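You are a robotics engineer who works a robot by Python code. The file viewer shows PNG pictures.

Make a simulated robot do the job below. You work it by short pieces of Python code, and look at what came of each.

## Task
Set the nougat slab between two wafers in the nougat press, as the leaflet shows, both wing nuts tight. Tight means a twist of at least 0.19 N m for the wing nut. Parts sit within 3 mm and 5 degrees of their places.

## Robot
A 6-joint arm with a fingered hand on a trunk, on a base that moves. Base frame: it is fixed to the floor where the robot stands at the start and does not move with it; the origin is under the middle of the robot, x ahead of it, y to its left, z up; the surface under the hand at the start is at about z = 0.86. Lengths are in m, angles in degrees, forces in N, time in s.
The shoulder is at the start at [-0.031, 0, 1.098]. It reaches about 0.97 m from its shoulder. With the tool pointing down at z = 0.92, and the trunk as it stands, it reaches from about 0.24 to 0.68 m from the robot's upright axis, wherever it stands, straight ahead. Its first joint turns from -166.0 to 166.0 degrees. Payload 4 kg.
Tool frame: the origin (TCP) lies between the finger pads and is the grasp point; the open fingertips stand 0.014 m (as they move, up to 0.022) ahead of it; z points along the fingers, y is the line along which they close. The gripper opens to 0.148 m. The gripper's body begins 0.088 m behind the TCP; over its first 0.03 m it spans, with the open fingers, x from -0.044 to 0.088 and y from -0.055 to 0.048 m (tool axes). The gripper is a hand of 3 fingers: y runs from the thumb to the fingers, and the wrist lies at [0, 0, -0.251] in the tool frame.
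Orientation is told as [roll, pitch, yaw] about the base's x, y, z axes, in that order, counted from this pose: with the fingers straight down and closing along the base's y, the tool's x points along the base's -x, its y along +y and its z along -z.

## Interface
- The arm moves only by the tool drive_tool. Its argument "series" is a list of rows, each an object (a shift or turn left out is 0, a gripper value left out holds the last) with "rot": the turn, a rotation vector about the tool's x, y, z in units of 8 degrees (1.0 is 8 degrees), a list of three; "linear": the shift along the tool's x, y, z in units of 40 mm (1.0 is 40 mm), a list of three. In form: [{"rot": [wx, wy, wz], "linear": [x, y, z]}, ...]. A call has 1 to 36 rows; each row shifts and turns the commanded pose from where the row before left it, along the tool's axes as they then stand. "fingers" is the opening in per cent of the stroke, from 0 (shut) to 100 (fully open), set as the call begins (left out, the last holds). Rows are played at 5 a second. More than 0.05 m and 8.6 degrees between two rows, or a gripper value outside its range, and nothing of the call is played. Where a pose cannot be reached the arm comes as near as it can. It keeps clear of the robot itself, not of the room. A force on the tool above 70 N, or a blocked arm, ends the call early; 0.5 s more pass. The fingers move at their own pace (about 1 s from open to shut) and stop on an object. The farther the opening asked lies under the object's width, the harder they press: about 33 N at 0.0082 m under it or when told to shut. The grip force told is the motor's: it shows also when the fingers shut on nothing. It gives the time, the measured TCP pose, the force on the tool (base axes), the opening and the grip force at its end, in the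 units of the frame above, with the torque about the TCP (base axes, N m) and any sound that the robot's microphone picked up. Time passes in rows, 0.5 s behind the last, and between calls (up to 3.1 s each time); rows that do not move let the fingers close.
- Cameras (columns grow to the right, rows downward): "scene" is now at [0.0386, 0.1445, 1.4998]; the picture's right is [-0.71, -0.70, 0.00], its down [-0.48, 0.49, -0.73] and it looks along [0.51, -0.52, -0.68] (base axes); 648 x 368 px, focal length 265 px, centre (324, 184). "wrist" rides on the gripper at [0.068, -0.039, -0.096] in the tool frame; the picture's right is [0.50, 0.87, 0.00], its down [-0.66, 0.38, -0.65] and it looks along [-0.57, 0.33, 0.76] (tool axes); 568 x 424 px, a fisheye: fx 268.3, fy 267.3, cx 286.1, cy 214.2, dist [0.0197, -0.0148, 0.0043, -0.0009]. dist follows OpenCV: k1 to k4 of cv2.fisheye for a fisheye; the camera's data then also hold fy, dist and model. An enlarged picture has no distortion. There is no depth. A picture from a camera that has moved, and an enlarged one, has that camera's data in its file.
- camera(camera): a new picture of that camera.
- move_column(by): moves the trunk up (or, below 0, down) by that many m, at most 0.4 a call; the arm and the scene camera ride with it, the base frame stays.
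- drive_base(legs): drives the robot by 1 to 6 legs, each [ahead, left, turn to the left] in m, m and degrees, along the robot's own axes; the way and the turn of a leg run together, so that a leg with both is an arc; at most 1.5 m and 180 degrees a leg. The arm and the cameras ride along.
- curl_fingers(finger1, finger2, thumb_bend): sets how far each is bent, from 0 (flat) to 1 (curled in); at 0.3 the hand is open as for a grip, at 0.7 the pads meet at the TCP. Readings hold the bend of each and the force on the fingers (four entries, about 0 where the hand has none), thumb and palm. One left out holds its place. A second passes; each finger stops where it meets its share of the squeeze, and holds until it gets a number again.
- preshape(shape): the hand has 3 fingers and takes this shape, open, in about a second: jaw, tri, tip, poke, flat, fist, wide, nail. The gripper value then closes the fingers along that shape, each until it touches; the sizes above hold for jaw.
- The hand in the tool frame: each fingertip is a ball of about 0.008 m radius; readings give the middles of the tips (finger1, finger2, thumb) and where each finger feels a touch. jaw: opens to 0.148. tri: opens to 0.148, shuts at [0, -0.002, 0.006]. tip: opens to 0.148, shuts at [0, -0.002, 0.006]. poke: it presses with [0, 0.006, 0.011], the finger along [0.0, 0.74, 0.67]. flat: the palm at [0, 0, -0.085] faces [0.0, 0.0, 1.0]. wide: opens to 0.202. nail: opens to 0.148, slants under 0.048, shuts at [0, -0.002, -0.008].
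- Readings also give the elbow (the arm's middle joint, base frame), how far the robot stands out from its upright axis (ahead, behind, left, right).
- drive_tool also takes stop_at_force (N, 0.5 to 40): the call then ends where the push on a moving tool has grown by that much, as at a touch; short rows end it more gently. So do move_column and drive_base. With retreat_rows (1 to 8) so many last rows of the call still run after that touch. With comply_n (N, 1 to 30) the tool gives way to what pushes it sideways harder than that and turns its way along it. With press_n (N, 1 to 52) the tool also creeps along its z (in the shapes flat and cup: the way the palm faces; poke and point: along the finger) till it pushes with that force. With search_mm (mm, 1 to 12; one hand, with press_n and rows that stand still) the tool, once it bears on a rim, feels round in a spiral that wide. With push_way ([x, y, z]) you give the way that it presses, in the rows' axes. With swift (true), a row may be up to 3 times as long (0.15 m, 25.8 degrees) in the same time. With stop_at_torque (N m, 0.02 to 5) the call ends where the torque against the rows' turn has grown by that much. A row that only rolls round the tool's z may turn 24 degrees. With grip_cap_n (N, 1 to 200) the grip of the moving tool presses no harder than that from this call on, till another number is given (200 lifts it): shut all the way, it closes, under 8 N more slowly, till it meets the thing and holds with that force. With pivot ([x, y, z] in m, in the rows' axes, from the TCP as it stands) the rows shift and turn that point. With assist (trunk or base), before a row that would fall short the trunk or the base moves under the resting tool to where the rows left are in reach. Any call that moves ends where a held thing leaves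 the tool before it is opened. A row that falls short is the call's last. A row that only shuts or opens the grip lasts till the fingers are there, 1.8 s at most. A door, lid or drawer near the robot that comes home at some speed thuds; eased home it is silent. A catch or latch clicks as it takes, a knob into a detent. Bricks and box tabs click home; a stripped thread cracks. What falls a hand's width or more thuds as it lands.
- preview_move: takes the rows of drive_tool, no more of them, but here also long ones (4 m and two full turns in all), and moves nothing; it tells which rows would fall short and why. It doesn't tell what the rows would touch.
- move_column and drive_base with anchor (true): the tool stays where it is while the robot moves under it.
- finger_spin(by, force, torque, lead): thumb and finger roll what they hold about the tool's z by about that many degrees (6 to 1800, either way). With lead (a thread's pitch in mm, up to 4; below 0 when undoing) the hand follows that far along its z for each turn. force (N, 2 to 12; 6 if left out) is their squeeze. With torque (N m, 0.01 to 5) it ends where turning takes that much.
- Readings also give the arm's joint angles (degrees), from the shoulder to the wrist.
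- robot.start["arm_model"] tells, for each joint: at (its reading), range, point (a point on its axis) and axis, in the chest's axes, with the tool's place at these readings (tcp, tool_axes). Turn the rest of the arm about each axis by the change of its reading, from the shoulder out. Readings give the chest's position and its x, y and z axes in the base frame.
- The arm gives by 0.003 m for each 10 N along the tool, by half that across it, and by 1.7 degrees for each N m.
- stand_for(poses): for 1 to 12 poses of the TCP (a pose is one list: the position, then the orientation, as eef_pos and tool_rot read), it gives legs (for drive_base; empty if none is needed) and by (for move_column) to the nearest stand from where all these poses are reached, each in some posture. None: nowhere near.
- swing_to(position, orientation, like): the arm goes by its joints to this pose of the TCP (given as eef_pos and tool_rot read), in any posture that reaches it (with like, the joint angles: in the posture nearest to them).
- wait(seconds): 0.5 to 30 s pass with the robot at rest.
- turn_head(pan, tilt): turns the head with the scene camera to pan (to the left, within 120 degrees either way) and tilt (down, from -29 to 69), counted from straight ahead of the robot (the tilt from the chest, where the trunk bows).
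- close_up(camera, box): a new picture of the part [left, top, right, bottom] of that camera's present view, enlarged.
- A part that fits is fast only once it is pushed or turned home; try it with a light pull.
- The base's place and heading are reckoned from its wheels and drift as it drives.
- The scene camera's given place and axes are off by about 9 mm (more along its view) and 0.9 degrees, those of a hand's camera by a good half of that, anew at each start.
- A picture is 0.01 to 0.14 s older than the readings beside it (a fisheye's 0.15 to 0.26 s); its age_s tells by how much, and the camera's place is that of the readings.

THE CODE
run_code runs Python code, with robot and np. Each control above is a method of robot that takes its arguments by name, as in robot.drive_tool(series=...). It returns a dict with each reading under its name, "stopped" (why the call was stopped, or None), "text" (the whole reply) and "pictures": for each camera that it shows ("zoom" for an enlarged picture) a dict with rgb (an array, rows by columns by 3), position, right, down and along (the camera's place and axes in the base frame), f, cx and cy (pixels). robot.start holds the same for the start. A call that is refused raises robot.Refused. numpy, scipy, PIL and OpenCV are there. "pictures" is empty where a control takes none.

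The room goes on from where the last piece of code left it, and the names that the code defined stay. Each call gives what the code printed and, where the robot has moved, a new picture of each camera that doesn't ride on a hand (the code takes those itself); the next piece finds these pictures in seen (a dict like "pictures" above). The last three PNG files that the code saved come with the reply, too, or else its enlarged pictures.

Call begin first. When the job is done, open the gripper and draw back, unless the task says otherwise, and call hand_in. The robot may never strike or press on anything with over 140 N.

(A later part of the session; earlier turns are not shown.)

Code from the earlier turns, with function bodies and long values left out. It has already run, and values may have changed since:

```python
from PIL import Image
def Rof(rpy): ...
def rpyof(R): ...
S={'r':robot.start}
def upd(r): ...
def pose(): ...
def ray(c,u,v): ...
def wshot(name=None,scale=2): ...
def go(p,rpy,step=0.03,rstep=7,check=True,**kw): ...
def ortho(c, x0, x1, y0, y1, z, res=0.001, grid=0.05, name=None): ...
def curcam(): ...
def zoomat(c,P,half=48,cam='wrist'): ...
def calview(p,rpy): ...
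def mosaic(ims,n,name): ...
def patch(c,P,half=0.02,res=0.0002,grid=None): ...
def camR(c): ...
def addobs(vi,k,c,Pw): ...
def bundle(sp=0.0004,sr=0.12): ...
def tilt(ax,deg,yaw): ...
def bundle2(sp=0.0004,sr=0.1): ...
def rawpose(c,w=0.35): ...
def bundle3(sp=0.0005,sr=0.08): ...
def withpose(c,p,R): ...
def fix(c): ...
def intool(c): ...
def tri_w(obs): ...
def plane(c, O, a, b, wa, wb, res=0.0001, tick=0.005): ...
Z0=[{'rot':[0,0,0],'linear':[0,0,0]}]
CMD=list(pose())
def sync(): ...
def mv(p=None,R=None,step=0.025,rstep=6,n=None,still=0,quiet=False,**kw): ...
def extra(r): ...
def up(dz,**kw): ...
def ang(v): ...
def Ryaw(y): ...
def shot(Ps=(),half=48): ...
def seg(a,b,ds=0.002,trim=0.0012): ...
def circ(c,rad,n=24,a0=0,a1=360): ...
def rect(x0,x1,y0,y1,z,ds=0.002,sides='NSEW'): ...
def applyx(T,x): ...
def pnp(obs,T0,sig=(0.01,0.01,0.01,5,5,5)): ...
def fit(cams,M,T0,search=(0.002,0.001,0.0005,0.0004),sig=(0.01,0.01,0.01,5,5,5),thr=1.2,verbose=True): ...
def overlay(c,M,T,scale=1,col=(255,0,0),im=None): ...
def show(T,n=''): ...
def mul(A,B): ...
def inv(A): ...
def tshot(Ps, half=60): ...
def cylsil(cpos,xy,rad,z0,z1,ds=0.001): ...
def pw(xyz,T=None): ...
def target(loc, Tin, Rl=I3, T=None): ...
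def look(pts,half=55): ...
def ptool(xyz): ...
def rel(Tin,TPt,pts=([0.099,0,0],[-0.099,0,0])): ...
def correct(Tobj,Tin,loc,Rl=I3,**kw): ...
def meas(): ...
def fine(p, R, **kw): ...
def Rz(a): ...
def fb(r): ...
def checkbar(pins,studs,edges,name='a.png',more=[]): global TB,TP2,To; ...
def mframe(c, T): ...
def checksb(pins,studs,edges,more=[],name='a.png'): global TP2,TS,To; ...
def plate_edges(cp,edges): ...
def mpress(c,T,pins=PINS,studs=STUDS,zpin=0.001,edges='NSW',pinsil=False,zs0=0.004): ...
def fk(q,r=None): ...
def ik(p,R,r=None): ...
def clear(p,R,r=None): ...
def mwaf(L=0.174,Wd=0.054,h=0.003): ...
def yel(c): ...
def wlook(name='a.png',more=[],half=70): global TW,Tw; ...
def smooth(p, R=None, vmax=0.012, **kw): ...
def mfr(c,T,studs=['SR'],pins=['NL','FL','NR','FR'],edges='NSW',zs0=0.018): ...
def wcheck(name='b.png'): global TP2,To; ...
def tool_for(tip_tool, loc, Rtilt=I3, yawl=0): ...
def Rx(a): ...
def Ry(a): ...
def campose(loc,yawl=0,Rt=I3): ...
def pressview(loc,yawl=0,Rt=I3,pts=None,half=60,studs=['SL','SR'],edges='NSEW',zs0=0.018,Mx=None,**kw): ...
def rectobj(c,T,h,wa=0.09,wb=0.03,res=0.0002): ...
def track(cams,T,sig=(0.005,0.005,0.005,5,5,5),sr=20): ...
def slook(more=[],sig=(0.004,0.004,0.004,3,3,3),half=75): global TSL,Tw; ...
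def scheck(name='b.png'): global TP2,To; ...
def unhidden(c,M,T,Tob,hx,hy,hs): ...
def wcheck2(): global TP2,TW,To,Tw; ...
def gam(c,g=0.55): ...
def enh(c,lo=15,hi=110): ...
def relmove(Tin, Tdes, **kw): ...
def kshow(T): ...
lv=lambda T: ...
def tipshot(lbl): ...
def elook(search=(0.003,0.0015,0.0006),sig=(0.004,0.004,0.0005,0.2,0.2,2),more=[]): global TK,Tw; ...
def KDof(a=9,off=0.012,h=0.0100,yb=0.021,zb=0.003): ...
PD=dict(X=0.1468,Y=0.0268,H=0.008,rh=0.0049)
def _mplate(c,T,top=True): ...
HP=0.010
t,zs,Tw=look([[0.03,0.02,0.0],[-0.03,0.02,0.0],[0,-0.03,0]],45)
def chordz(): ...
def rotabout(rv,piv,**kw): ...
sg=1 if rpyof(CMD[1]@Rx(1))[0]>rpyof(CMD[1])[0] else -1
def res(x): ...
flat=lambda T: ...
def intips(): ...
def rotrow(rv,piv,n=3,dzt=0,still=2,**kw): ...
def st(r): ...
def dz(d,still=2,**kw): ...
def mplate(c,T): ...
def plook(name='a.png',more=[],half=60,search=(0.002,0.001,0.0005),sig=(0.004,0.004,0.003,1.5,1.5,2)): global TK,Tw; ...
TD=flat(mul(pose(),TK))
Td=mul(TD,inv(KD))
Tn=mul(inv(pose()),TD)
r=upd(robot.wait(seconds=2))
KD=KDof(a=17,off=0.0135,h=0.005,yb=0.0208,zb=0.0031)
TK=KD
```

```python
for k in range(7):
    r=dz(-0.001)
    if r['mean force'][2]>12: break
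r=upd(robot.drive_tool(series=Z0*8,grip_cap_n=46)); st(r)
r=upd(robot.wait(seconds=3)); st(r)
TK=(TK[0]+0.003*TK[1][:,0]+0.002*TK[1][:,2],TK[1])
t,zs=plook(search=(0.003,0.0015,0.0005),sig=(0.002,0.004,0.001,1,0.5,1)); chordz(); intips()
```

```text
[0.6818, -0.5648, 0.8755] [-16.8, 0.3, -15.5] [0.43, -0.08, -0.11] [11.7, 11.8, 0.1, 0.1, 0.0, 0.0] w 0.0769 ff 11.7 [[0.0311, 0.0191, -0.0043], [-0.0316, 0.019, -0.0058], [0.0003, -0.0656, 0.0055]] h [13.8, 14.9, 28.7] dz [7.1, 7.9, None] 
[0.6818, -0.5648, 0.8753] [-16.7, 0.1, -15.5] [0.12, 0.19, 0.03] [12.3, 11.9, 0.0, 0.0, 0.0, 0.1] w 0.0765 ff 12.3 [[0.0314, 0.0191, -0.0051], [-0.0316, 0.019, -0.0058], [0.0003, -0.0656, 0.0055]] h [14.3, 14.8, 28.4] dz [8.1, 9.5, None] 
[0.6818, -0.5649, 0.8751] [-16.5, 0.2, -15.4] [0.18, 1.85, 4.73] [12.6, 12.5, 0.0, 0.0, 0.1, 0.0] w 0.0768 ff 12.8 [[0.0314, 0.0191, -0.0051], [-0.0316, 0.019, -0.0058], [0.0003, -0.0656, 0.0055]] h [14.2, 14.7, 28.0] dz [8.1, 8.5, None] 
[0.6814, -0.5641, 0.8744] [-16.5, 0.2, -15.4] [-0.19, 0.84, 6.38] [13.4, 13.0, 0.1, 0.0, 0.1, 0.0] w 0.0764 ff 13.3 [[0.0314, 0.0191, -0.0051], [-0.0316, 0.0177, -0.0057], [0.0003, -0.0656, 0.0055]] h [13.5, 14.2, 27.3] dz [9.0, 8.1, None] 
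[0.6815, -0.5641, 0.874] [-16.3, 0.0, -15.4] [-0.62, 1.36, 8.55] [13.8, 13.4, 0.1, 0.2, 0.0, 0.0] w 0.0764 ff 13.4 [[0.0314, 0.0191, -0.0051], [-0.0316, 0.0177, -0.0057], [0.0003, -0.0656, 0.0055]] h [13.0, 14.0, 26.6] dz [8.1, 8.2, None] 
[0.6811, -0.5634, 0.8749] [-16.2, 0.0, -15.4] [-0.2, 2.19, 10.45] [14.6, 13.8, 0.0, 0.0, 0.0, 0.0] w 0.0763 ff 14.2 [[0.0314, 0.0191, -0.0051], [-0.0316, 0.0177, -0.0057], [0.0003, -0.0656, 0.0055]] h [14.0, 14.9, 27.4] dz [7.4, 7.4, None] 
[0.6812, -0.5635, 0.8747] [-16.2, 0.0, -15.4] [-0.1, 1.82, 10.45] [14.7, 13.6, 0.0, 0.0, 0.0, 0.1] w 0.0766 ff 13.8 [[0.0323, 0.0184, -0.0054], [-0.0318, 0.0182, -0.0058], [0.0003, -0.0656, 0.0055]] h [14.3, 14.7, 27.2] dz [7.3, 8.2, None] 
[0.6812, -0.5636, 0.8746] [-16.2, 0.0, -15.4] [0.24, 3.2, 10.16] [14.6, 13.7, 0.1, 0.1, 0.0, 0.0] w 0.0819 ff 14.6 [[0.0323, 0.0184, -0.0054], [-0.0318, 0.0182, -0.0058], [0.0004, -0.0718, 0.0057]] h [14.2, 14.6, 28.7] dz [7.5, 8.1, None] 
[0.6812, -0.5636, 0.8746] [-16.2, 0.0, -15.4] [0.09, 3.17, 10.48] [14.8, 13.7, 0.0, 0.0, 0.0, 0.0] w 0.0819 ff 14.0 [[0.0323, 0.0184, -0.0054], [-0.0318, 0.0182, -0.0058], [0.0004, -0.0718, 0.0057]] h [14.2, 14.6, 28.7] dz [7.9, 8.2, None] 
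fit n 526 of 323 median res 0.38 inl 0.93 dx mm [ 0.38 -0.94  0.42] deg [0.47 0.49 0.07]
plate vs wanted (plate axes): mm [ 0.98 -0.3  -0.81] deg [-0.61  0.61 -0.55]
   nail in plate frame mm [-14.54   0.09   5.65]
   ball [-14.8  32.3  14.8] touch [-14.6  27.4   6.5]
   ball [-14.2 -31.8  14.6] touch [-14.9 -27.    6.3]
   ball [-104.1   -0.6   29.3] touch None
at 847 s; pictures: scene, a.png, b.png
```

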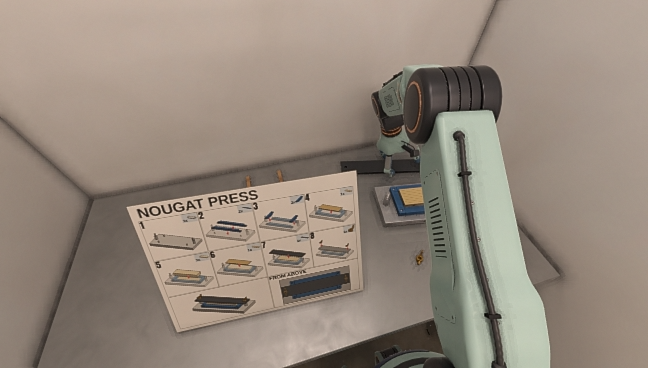

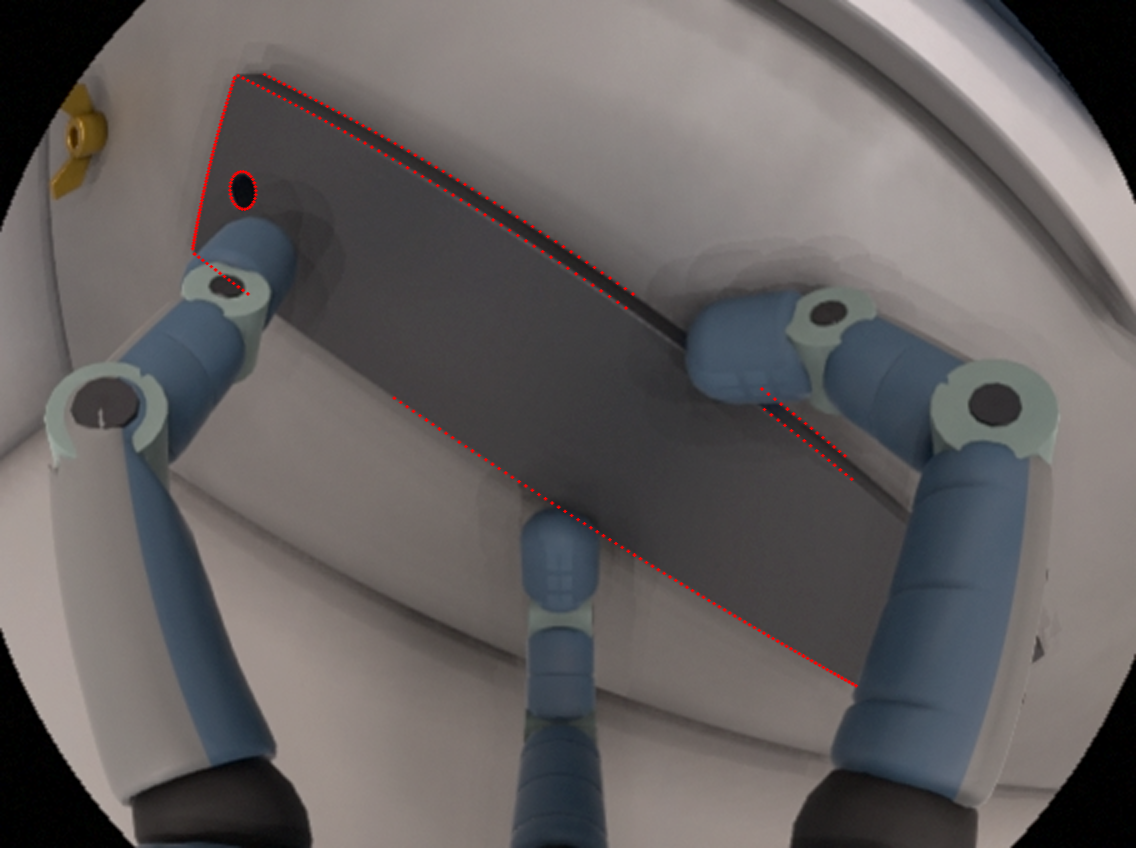

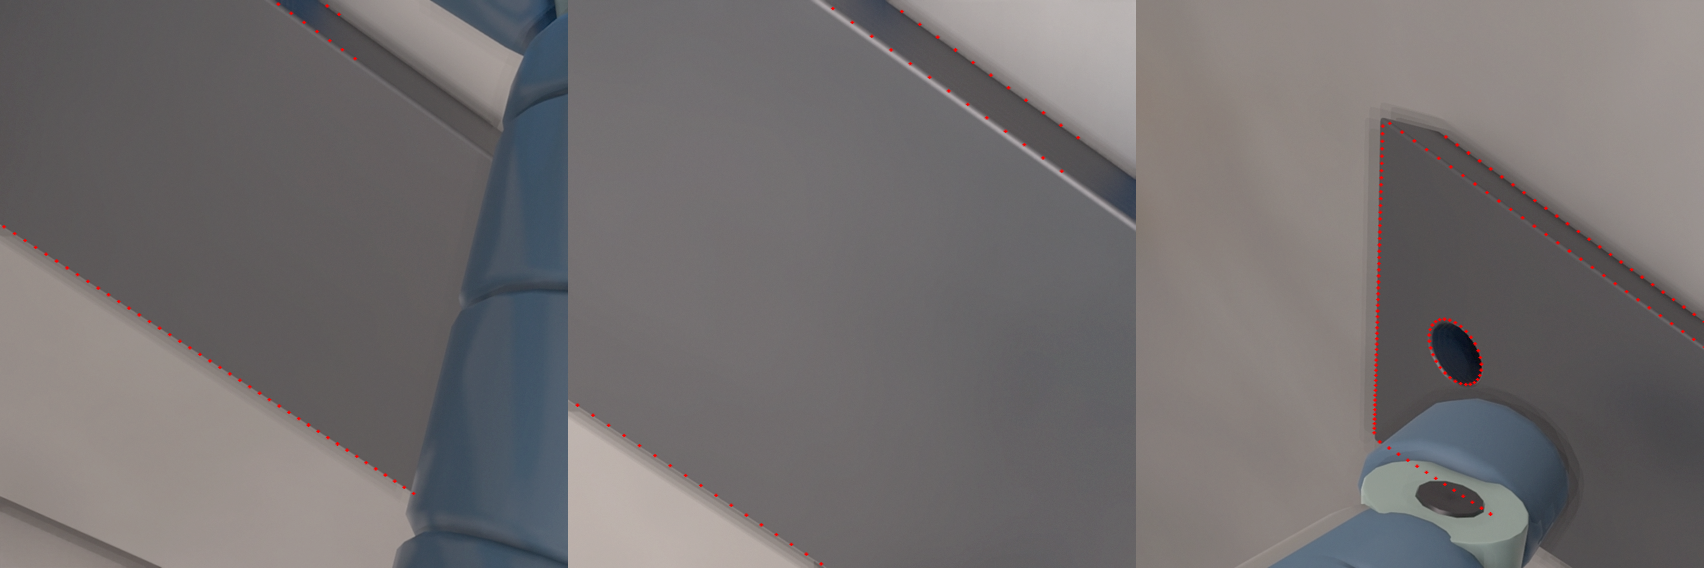

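```python
import inspect
r=robot.wait(seconds=0.5); 
print(r['text'])
```

```text
time_s: 847.1
eef_pos: [0.6812, -0.5636, 0.8746]
tool_rot: [-16.2, 0.0, -15.4]
ft_force: [-0.2, 2.8, 11.9]
mean force: [0.28, 3.1, 10.19]
torque: [0.26, -0.04, 0.03]
width: 0.0819
finger_force: 13.9
shape: fingers
bend: [0.57, 0.57, 0.38]
finger forces: [14.8, 13.7, 0.0, 0.1, 0.0, 0.0]
fingertips: [[0.0323, 0.0184, -0.0054], [-0.0318, 0.0182, -0.0058], [0.0004, -0.0718, 0.0057]]
touch: [[0.0267, 0.0206, 0.0024], [-0.0274, 0.02, 0.002], -]
joint angles: [18.2, 48.5, 0.0, 72.4, -17.5, 52.4, -81.5]
elbow: [0.4228, -0.4016, 1.3005]
trunk travel left (down, up): [-0.271, 0.046]
robot x, y, heading: [0.1318, -0.3101, 0.0]
stands out: [0.634, 0.281, 0.355, 0.342]
chest position: [0.075, -0.3056, 1.1235]
chest axes: [[0.9907, 0.0059, -0.1361], [-0.006, 1.0, -0.0006], [0.1361, 0.0014, 0.9907]]
head pan, tilt: [-19.9, 50.0]
at 847 s; pictures: scene
```

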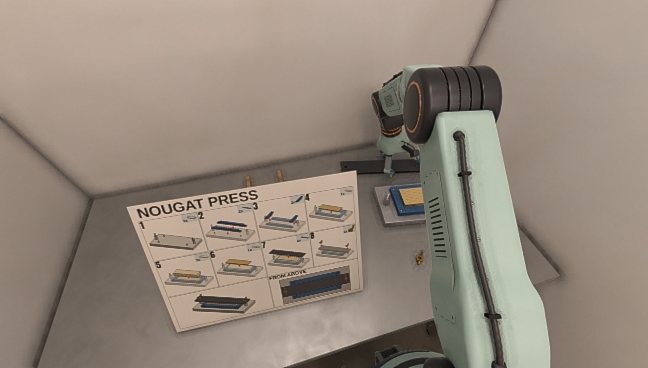

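```python
r=upd(robot.drive_tool(series=Z0*5,fingers=35,grip_cap_n=60)); st(r); print(r['shape'], r.get('touch'))
for i in range(4):
    r=upd(robot.wait(seconds=1.5)); st(r)
```

```text
[0.6819, -0.565, 0.8713] [-17.2, 0.1, -15.5] [-0.02, 2.44, 6.9] [12.0, 12.2, 0.0, 0.0, 8.6, 0.0] w 0.0525 ff 8.0 [[0.032, 0.0127, -0.0055], [-0.0314, 0.0132, -0.0073], [0.0001, -0.0326, 0.0035]] h [12.4, 13.8, 17.1] dz [6.8, 7.4, 8.4] 
nail [[0.027, 0.0144, 0.0013], [-0.0267, 0.0147, 0.0001], [0.0005, -0.0311, 0.0119]]
[0.6827, -0.5661, 0.8707] [-17.1, -0.1, -15.6] [-0.16, 0.92, 6.72] [12.1, 11.5, 0.0, 0.0, 8.6, 0.1] w 0.0543 ff 25.1 [[0.0325, 0.0143, -0.0073], [-0.0314, 0.0132, -0.0073], [0.0, -0.037, 0.004]] h [12.9, 13.4, 17.3] dz [8.4, 8.4, 10.1] 
[0.6809, -0.5664, 0.8723] [-16.8, 0.0, -15.6] [-0.37, 0.55, 6.47] [5.9, 5.3, 0.1, 0.1, 1.6, 0.1] w 0.0856 ff 10.3 [[0.0321, 0.0128, -0.0074], [-0.0314, 0.0132, -0.0073], [-0.0003, -0.0422, 0.0063]] h [15.2, 15.0, 18.0] dz [6.6, 6.7, 9.1] 
[0.6807, -0.5667, 0.8722] [-17.0, -0.3, -15.5] [-0.4, -0.46, 6.31] [5.7, 5.6, 0.1, 0.1, 3.9, 0.1] w 0.03 ff 1.7 [[0.0322, 0.0117, -0.0073], [-0.0317, 0.0123, -0.0058], [-0.0011, -0.0391, 0.005]] h [15.1, 13.8, 18.4] dz [8.9, 6.9, 9.0] 
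[0.6805, -0.5672, 0.872] [-17.0, -0.2, -15.5] [-0.06, -0.66, 5.59] [7.1, 7.2, 0.1, 0.1, 4.9, 0.0] w 0.0339 ff 2.5 [[0.0319, 0.0098, -0.0078], [-0.0328, 0.0105, -0.0068], [0.0, -0.035, 0.003]] h [16.0, 15.0, 18.9] dz [9.2, 7.4, 9.2]
at 855 s; pictures: scene
```

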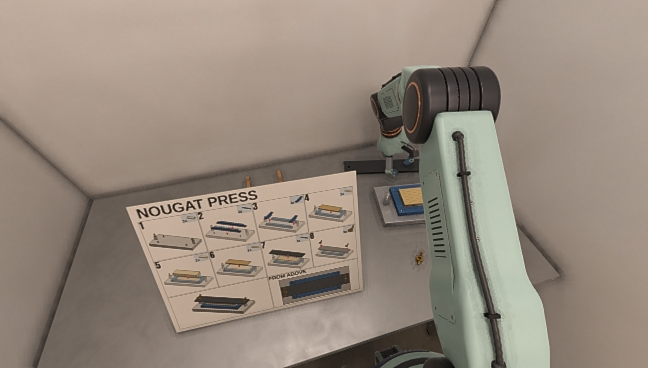

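```python
sync()
r=upd(robot.drive_tool(series=[{'linear':(CMD[1].T@[0,0,0.003]/0.04).tolist()}]*2+Z0*3,fingers=47,grip_cap_n=23)); st(r); sync()
up(0.02,still=2); st(S['r'])
Tw=pose()
TD0=mul((np.array([0.6812,-0.5636,0.8746]),Rof([-16.2,0,-15.4])),TK); TD0=flat(TD0); show(TD0)
TK=mul(inv(Tw),TD0)
t,zs=plook(search=(0.006,0.003,0.001,0.0005),sig=(0.008,0.008,0.003,1.5,1.5,3))
TD=mul(Tw,TK); show(TD)
```

```text
[0.682, -0.5669, 0.881] [-16.5, -0.1, -15.5] [-1.06, -2.53, 11.48] [7.1, 6.2, 0.0, 0.1, 0.1, 0.0] w 0.0704 ff 0.1 [[0.0366, 0.0197, 0.0052], [-0.0365, 0.0207, 0.0051], [0.0005, -0.0414, 0.005]] h [9.9, 9.8, 27.5] dz [9.0, 10.2, None] 
RESYNC
t 856.9 pos [0.6817, -0.5657, 0.8951] rot [-16.7, 0.1, -15.4] F [-1.0, 0.2, -0.3] T [-0.01, 0.02, -0.02] w 0.0698 ff 0.0 stop None
   err [-0.3  1.2 -5.9] [-0.14  0.25  0.1 ] {'mean force': [0.0, 0.31, -0.01]}
[0.6817, -0.5657, 0.8951] [-16.7, 0.1, -15.4] [0.0, 0.31, -0.01] [0.0, 0.0, 0.0, 0.0, 0.0, 0.0] w 0.0698 ff 0.0 [[0.0381, 0.0226, 0.0045], [-0.0379, 0.0232, 0.0052], [-0.0002, -0.0412, 0.004]] h [23.9, 22.9, 42.6] dz [None, None, None] 
 [ 690.42 -531.22  860.8 ] [ 0.    0.   74.05]
fit n 392 of 323 median res 0.27 inl 0.96 dx mm [-3.95 -4.27  7.81] deg [  0.31 -16.21   4.9 ]
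plate vs wanted (plate axes): mm [ -3.47  -3.26 -26.66] deg [-17.04   0.52  -0.54]
 [ 692.75 -538.33  854.93] [-16.99   0.14  73.95]
at 857 s; pictures: scene, a.png, b.png
```

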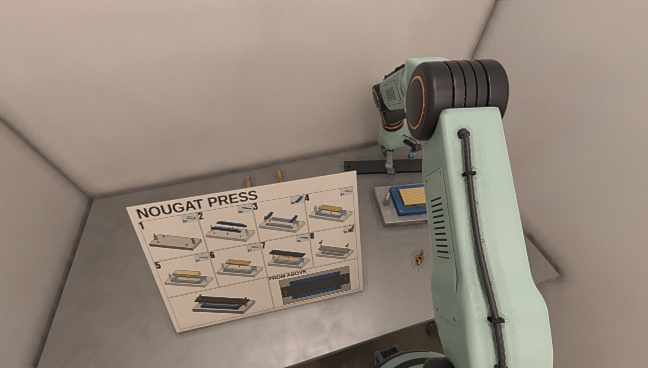

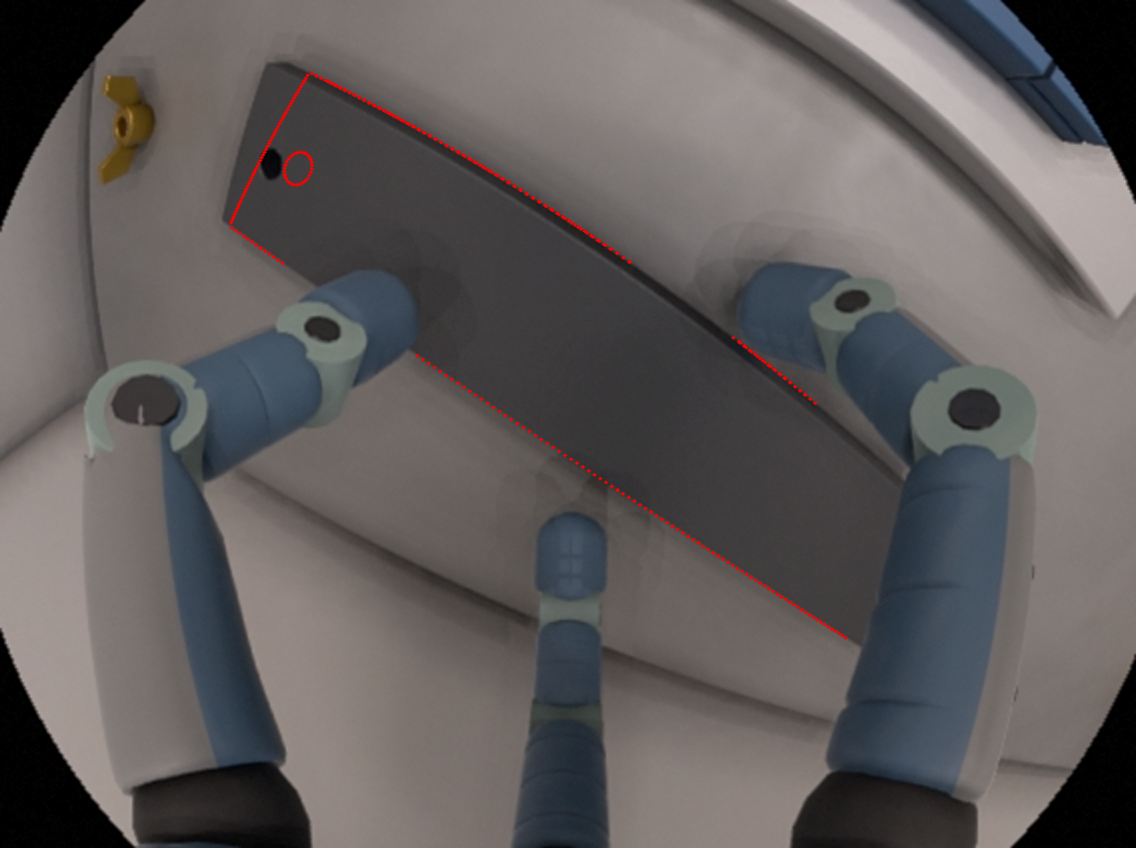

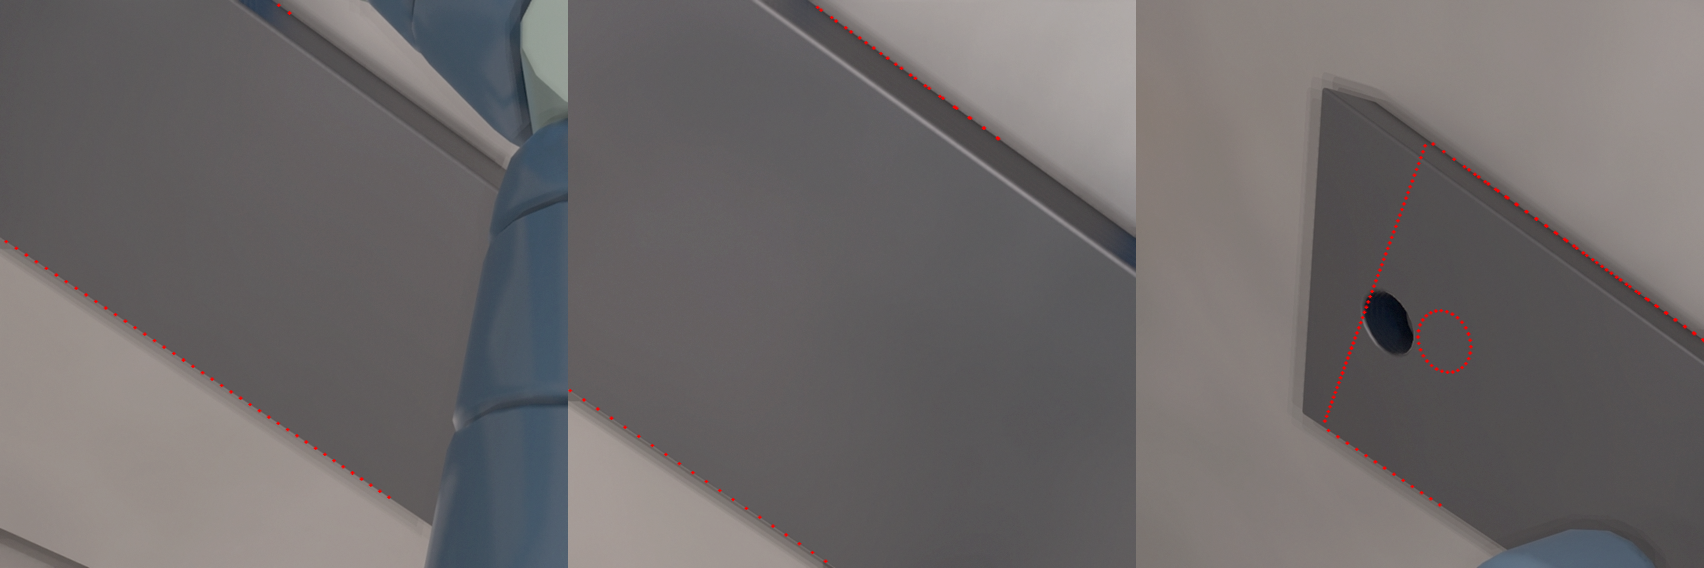

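```python
TD1=(TD0[0]+TD0[1]@[-0.017,0,0],TD0[1])
TK=mul(inv(Tw),TD1)
t,zs=plook(search=(0.003,0.002,0.001,0.0005),sig=(0.006,0.006,0.002,0.5,0.5,2))
TD=mul(Tw,TK); show(TD)
```

```text
fit n 394 of 323 median res 0.74 inl 0.95 dx mm [-3.86 -2.33  6.38] deg [  0.26 -14.48   4.41]
plate vs wanted (plate axes): mm [-18.31  -2.83 -26.15] deg [-15.19   0.49  -0.54]
 [ 688.39 -552.52  855.36] [-15.14   0.11  73.97]
at 857 s; pictures: a.png, b.png
```

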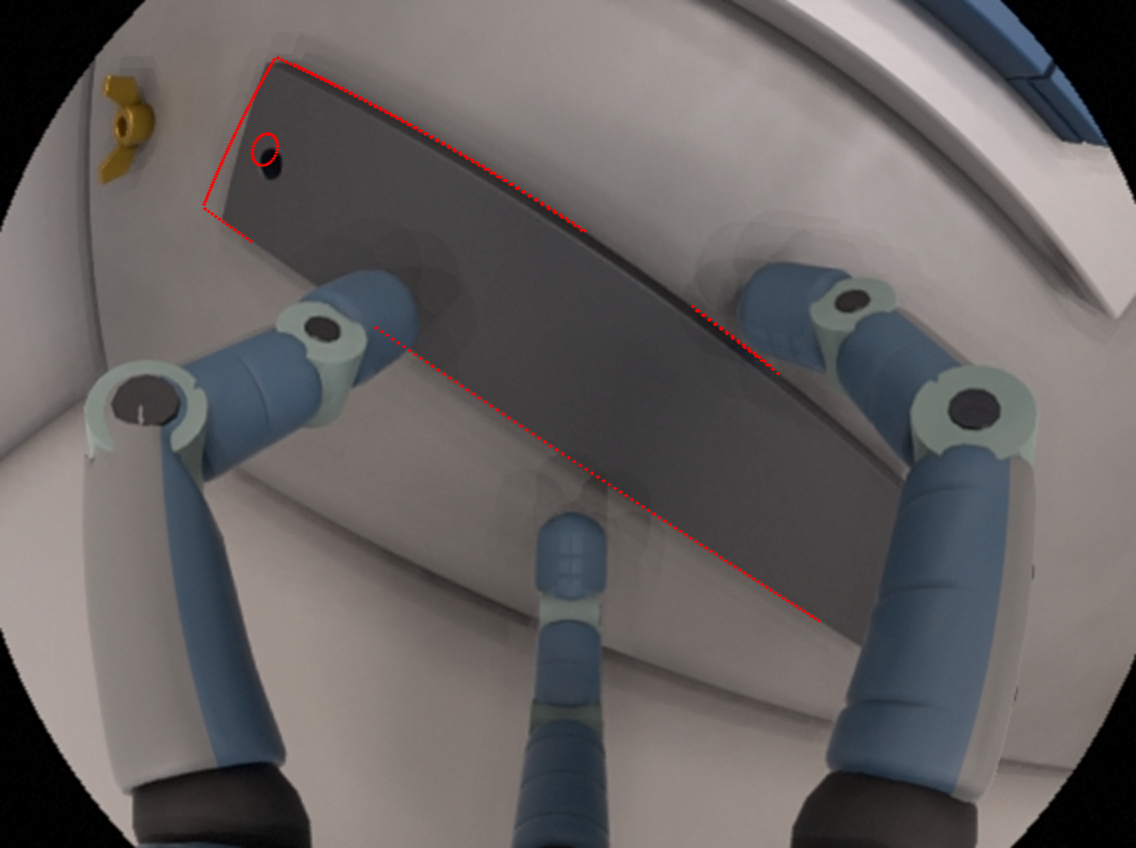

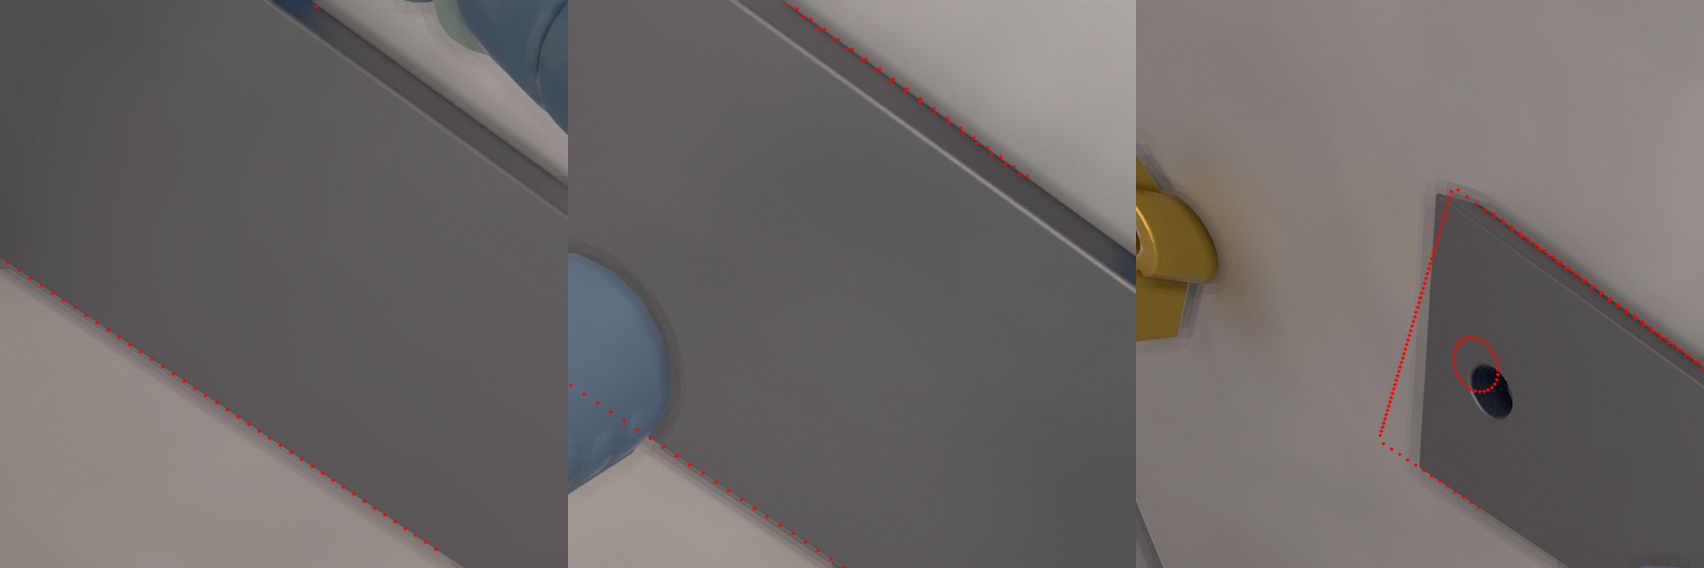

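```python
z=zs[2]; print(z['rgb'].shape, z.keys())
def hitT(c,uv,T,zl=0):
    d=ray(c,*uv) if len(inspect.signature(ray).parameters)==3 else ray(c,uv)
    return d
```

```text
(568, 568, 3) dict_keys(['position', 'right', 'down', 'along', 'f', 'cx', 'cy', 'age_s', 'rgb', 'tcp'])
at 857 s; pictures: none, as the robot has not moved
```

```python
def whit(c,u,v,zl,Tw):
    o,d=ray(c,u,v); o=Tw[0]+Tw[1]@o; d=Tw[1]@d; return o+d*(zl-o[2])/d[2]
A=whit(z,301,194,0.8708,Tw);B=whit(z,284,466,0.8708,Tw);Hh=whit(z,355,391,0.8708,Tw)
E=whit(zs[1],1136-568,272+20,0.8708,Tw)
print(A,B,Hh,np.linalg.norm(A-B))
yaw=73.97; Rr=Rz(yaw)
TD=(np.r_[((A+B)/2+Rr@[0.147,0,0])[:2],0.8608],Rr); show(TD); print((Hh+Rr@[0.132,0,0]))
TK=mul(inv(Tw),TD)
t,zs=plook(search=(0.001,0.001,0.0005),sig=(0.004,0.004,0.002,0.5,0.5,2))
TD=mul(Tw,TK); show(TD)
```

```text
[ 0.62228483 -0.67692048  0.8708    ] [ 0.67328673 -0.69142462  0.8708    ] [ 0.65194712 -0.6701799   0.8708    ] 0.053024177463644705
 [ 688.38 -542.89  860.8 ] [ 0.    0.   73.97]
[ 0.68839769 -0.54331242  0.8708    ]
fit n 547 of 323 median res 0.35 inl 0.88 dx mm [-0.14 -0.58  0.28] deg [ 0.01 -0.38  0.06]
plate vs wanted (plate axes): mm [ -9.64  -0.4  -20.86] deg [-0.43  0.3  -0.54]
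 [ 688.35 -543.54  860.7 ] [-3.800e-01  1.000e-02  7.402e+01]
at 857 s; pictures: a.png, b.png
```

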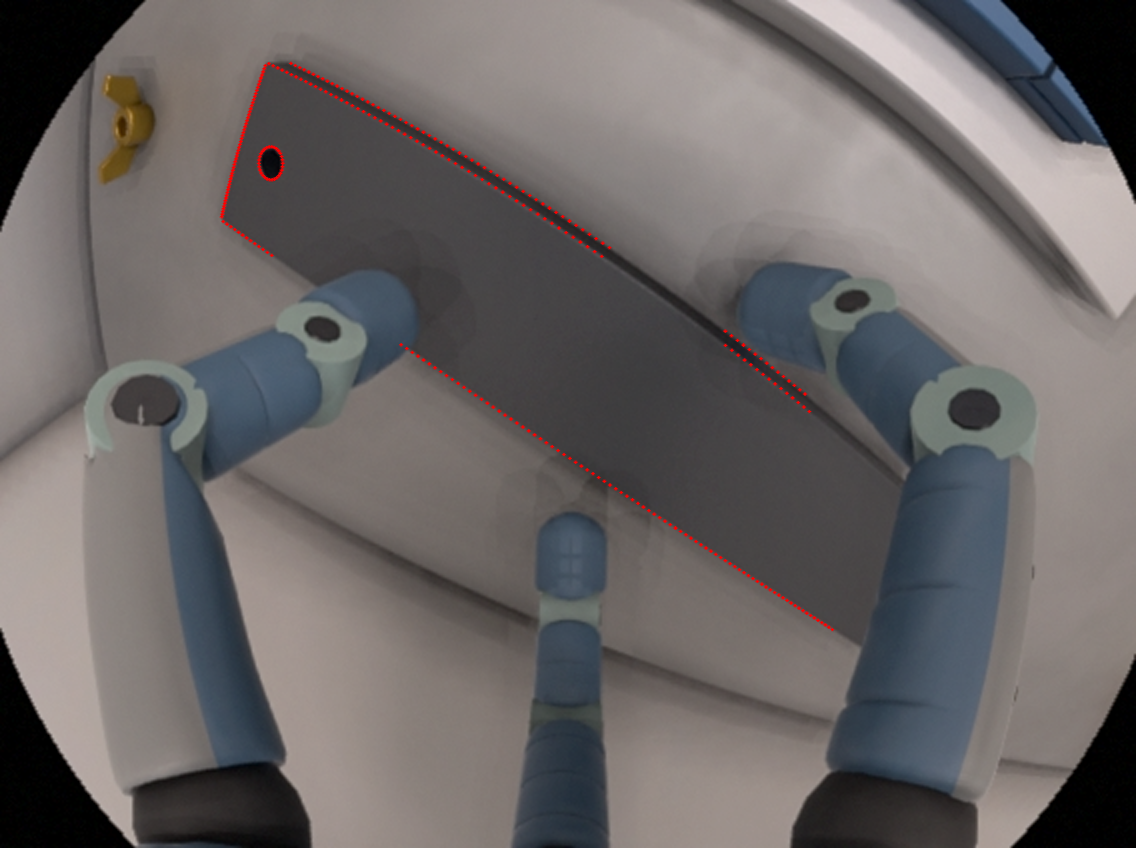

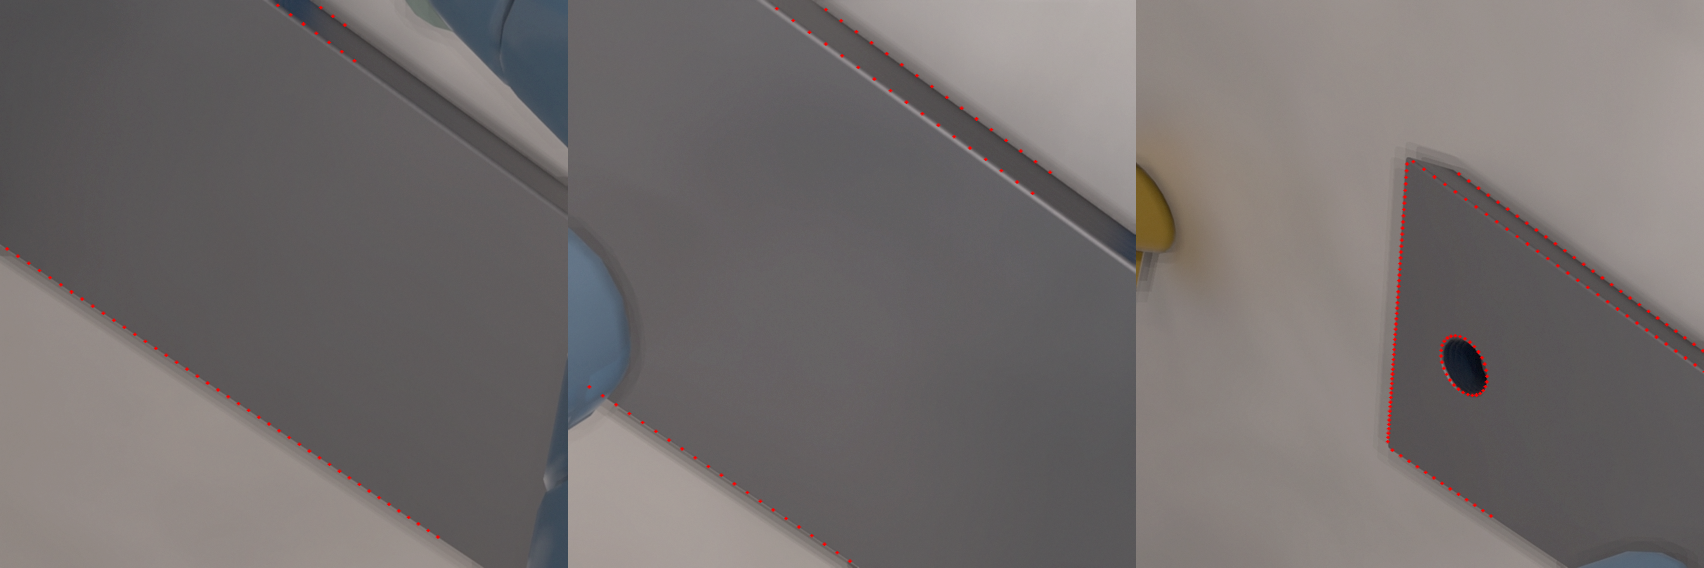

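```python
KD=KDof(a=10,off=0.019)
r=upd(robot.drive_tool(series=Z0*4,fingers=45.5,grip_cap_n=23)); st(r)
Kup=(KD[0]+KD[1]@[0,0,-0.012],KD[1])
relmove(TK,Kup,still=2)
TK=mul(inv(pose()),TD)
t,zs=plook(search=(0.001,0.001,0.0005),sig=(0.004,0.004,0.002,0.5,0.5,2))
TD=mul(Tw,TK); show(TD); st(S['r']); intips()
```

```text
[0.6817, -0.5657, 0.8951] [-16.7, 0.1, -15.5] [0.23, -0.13, 0.12] [0.0, 0.0, 0.0, 0.0, 0.0, 0.0] w 0.0672 ff 0.1 [[0.0361, 0.0217, 0.003], [-0.0363, 0.0217, 0.0029], [-0.0002, -0.0411, 0.0026]] h [25.6, 25.5, 43.9] dz [None, None, None] 
t 858.9 pos [0.6778, -0.5805, 0.8899] rot [-10.2, -0.5, -15.9] F [-0.1, 0.9, 0.0] T [0.0, 0.01, -0.04] w 0.0672 ff 0.1 stop None
   err [0.6 0.7 1. ] [-0.24 -0.11  0.04] {'mean force': [-0.03, -0.25, -0.26]}
fit n 564 of 323 median res 0.39 inl 0.94 dx mm [-0.7   0.34  0.07] deg [-0.14 -0.3   0.13]
plate vs wanted (plate axes): mm [ -0.3   -0.47 -12.59] deg [-0.19 -0.34 -0.15]
 [ 689.03 -544.04  860.61] [-0.65 -0.14 74.01]
[0.6778, -0.5805, 0.8899] [-10.2, -0.5, -15.9] [-0.03, -0.25, -0.26] [0.1, 0.0, 0.0, 0.0, 0.0, 0.1] w 0.0672 ff 0.1 [[0.0361, 0.0217, 0.003], [-0.0363, 0.0217, 0.0029], [0.0001, -0.0419, 0.0027]] h [22.3, 23.0, 34.2] dz [None, None, None] 
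   ball [-18.   36.4  22.7] touch None
   ball [-17.8 -36.   22.5] touch None
   ball [-80.4   0.2  34.3] touch None
at 859 s; pictures: scene, a.png, b.png
```

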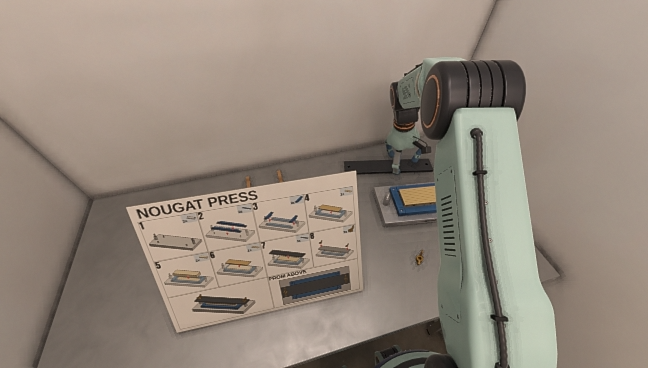

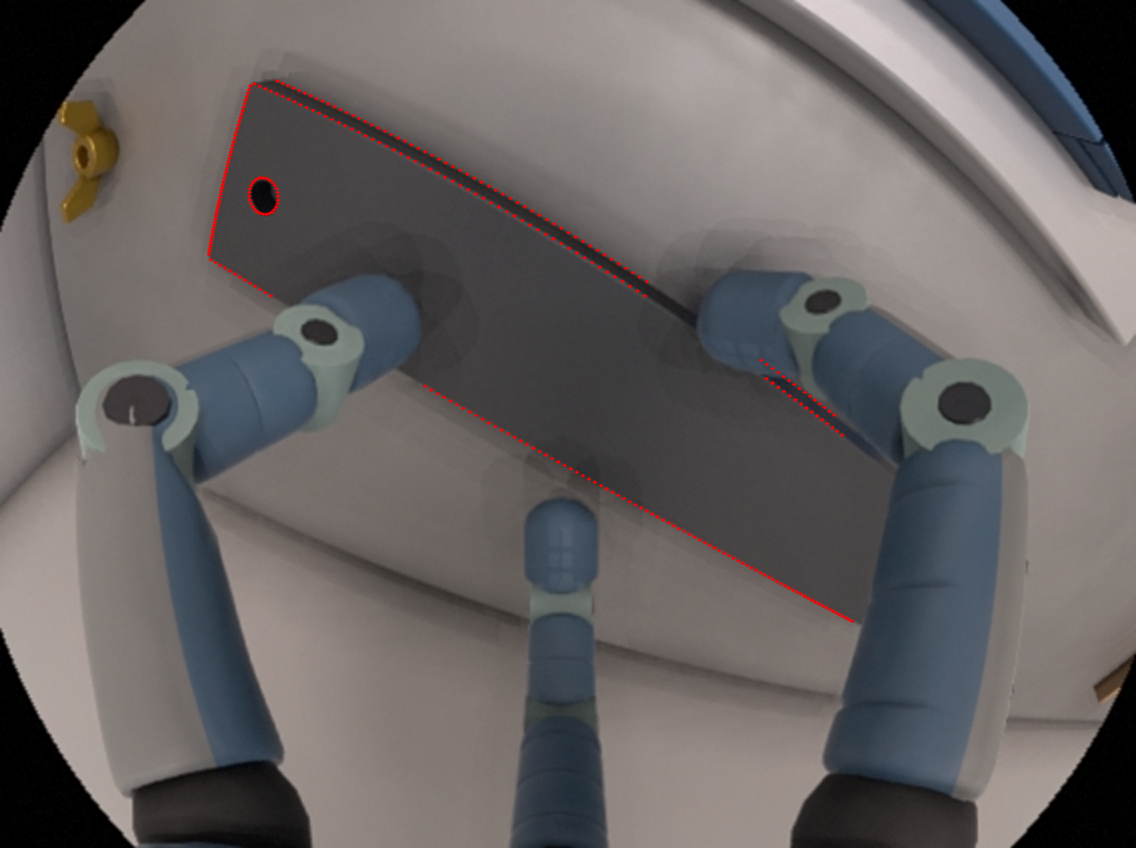

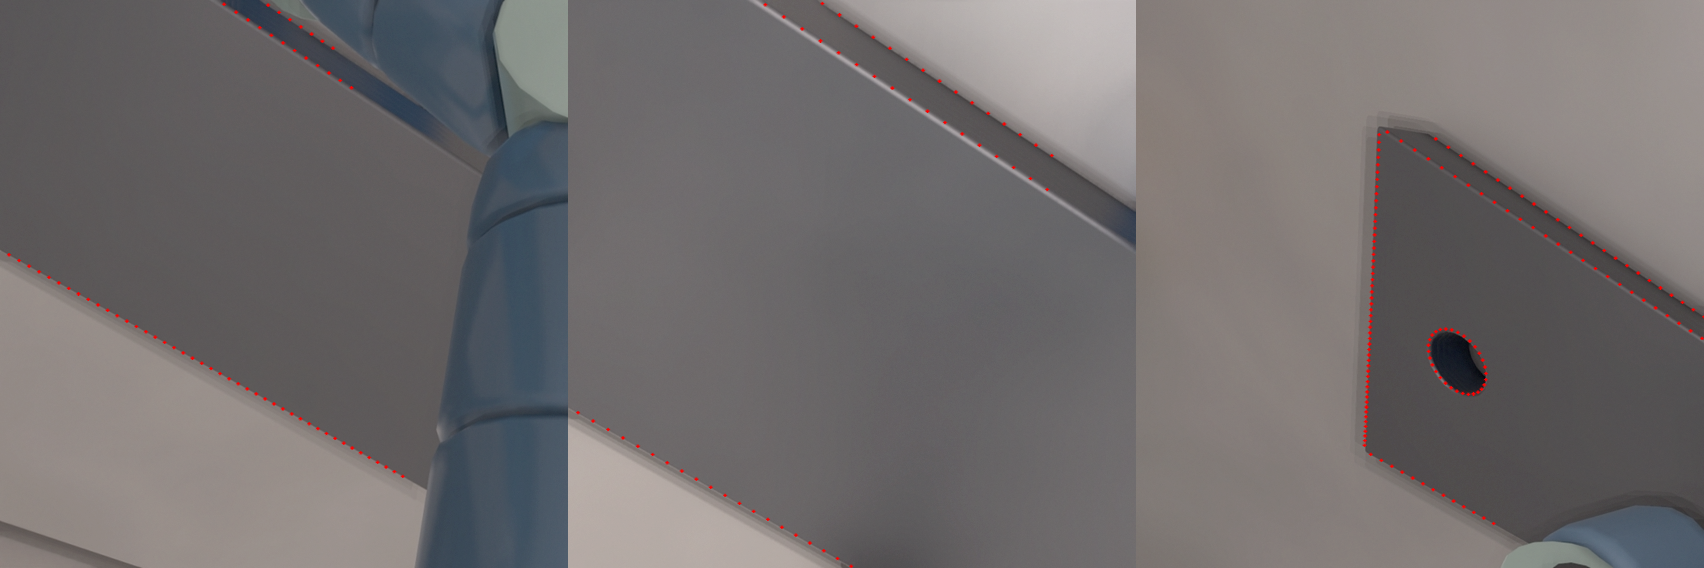

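```python
for d in [-0.008,-0.003,-0.003,-0.002,-0.002]:
    r=dz(d)
    if r['mean force'][2]>11: break
r=upd(robot.drive_tool(series=Z0*5,fingers=35)); st(r); print(r.get('touch'))
for i in range(5):
    r=upd(robot.wait(seconds=1.5)); st(r)
print(r.get('touch'))
TK=mul(inv(pose()),(TD[0]+TD[1]@[-0.006,0,0],TD[1]))
t,zs=plook(search=(0.002,0.001,0.0005),sig=(0.004,0.004,0.002,0.5,0.5,2)); chordz(); intips()
```

```text
[0.6764, -0.5798, 0.8807] [-10.2, -0.5, -16.0] [0.45, -0.56, -0.19] [0.0, 0.0, 0.0, 0.0, 0.0, 0.0] w 0.0672 ff 0.0 [[0.0361, 0.0217, 0.003], [-0.0363, 0.0217, 0.0029], [0.0001, -0.0419, 0.0027]] h [13.1, 13.8, 25.0] dz [None, None, None] 
[0.6774, -0.5803, 0.877] [-10.2, -0.5, -16.0] [0.09, 0.26, 0.04] [0.0, 0.1, 0.0, 0.1, 0.0, 0.1] w 0.0672 ff 0.1 [[0.0361, 0.0217, 0.003], [-0.0363, 0.0217, 0.0029], [0.0001, -0.0419, 0.0027]] h [9.4, 10.1, 21.3] dz [None, None, None] 
[0.6781, -0.5802, 0.8754] [-10.1, -0.4, -15.9] [0.38, 0.73, 2.82] [3.1, 0.4, 0.0, 0.0, 0.0, 0.1] w 0.0671 ff 0.1 [[0.0361, 0.0217, 0.003], [-0.0363, 0.0217, 0.0029], [0.0001, -0.0419, 0.0027]] h [7.9, 8.5, 19.6] dz [9.5, 8.8, None] 
[0.678, -0.5797, 0.8753] [-10.1, -0.3, -15.8] [-0.09, 1.03, 6.25] [5.7, 0.8, 0.0, 0.0, 0.0, 0.0] w 0.0671 ff 0.1 [[0.0361, 0.0217, 0.003], [-0.0363, 0.0208, 0.0033], [0.0001, -0.0419, 0.0027]] h [7.9, 8.1, 19.5] dz [8.8, 9.3, None] 
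[0.6767, -0.58, 0.8763] [-9.9, -0.2, -15.8] [-0.26, 1.41, 10.52] [8.4, 2.8, 0.0, 0.0, 0.0, 0.1] w 0.0669 ff 0.0 [[0.0361, 0.0201, 0.0028], [-0.0363, 0.0208, 0.0033], [0.0001, -0.0419, 0.0027]] h [9.5, 9.1, 20.3] dz [8.5, 8.5, None] 
[0.6767, -0.5808, 0.8713] [-10.3, -0.4, -15.7] [-0.13, -0.01, 1.59] [5.4, 5.1, 0.0, 0.0, 0.1, 0.0] w 0.0513 ff 0.0 [[0.0323, 0.0196, -0.0068], [-0.0313, 0.0214, -0.0068], [0.0007, -0.0335, -0.006]] h [13.8, 13.9, 22.7] dz [8.3, 7.8, None] 
[[0.0274, 0.0229, 0.0015], [-0.0268, 0.0231, 0.001], None]
[0.6759, -0.5802, 0.8724] [-10.1, -0.6, -15.7] [0.18, 1.64, 4.91] [10.5, 10.2, 0.0, 0.0, 0.0, 0.0] w 0.0536 ff 0.2 [[0.0316, 0.0166, -0.0052], [-0.0316, 0.0175, -0.0047], [0.0007, -0.0335, -0.006]] h [13.8, 13.8, 23.7] dz [7.9, 8.1, None] 
[0.6759, -0.5804, 0.8721] [-10.2, -0.5, -15.7] [0.55, 2.53, 4.23] [16.2, 16.1, 0.0, 0.1, 0.0, 0.0] w 0.0532 ff 0.0 [[0.0316, 0.0166, -0.0052], [-0.0316, 0.0175, -0.0047], [0.0007, -0.0335, -0.006]] h [13.5, 13.4, 23.4] dz [7.9, 7.5, None] 
[0.6758, -0.5805, 0.8719] [-10.2, -0.6, -15.7] [0.55, 2.44, 3.68] [21.2, 21.1, 0.1, 0.1, 0.0, 0.1] w 0.0527 ff 0.1 [[0.0316, 0.0166, -0.0052], [-0.0316, 0.0175, -0.0047], [0.0007, -0.0335, -0.006]] h [13.2, 13.3, 23.2] dz [7.7, 8.0, None] 
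[0.6758, -0.5806, 0.8719] [-10.2, -0.6, -15.7] [1.0, 2.09, 3.88] [26.0, 26.2, 0.0, 0.0, 0.0, 0.0] w 0.0527 ff 0.0 [[0.0316, 0.0166, -0.0052], [-0.0316, 0.0175, -0.0047], [0.0007, -0.0335, -0.006]] h [13.2, 13.3, 23.2] dz [7.3, 7.9, None] 
[0.6769, -0.5808, 0.8727] [-10.2, -0.6, -15.7] [0.65, 1.81, 3.94] [30.0, 30.0, 0.0, 0.0, 0.0, 0.1] w 0.0529 ff 0.1 [[0.0316, 0.0166, -0.0052], [-0.0316, 0.0175, -0.0047], [0.0007, -0.0335, -0.006]] h [14.0, 14.1, 24.0] dz [8.5, 8.0, None] 
[[0.0271, 0.0198, 0.0033], [-0.0274, 0.0199, 0.0033], None]
fit n 532 of 323 median res 0.41 inl 0.94 dx mm [ 1.27 -2.67  1.6 ] deg [ 0.14 -0.16 -0.36]
plate vs wanted (plate axes): mm [-9.36 -0.3   3.48] deg [-0.15 -0.2   0.09]
   nail in plate frame mm [-9.83  0.3   6.49]
   ball [-12.4  31.9  15.5] touch [-10.8  27.4   6.5]
   ball [-11.7 -31.3  14.7] touch [-10.8 -27.1   6.4]
   ball [-61.7   1.   25.1] touch None
at 873 s; pictures: scene, a.png, b.png
```

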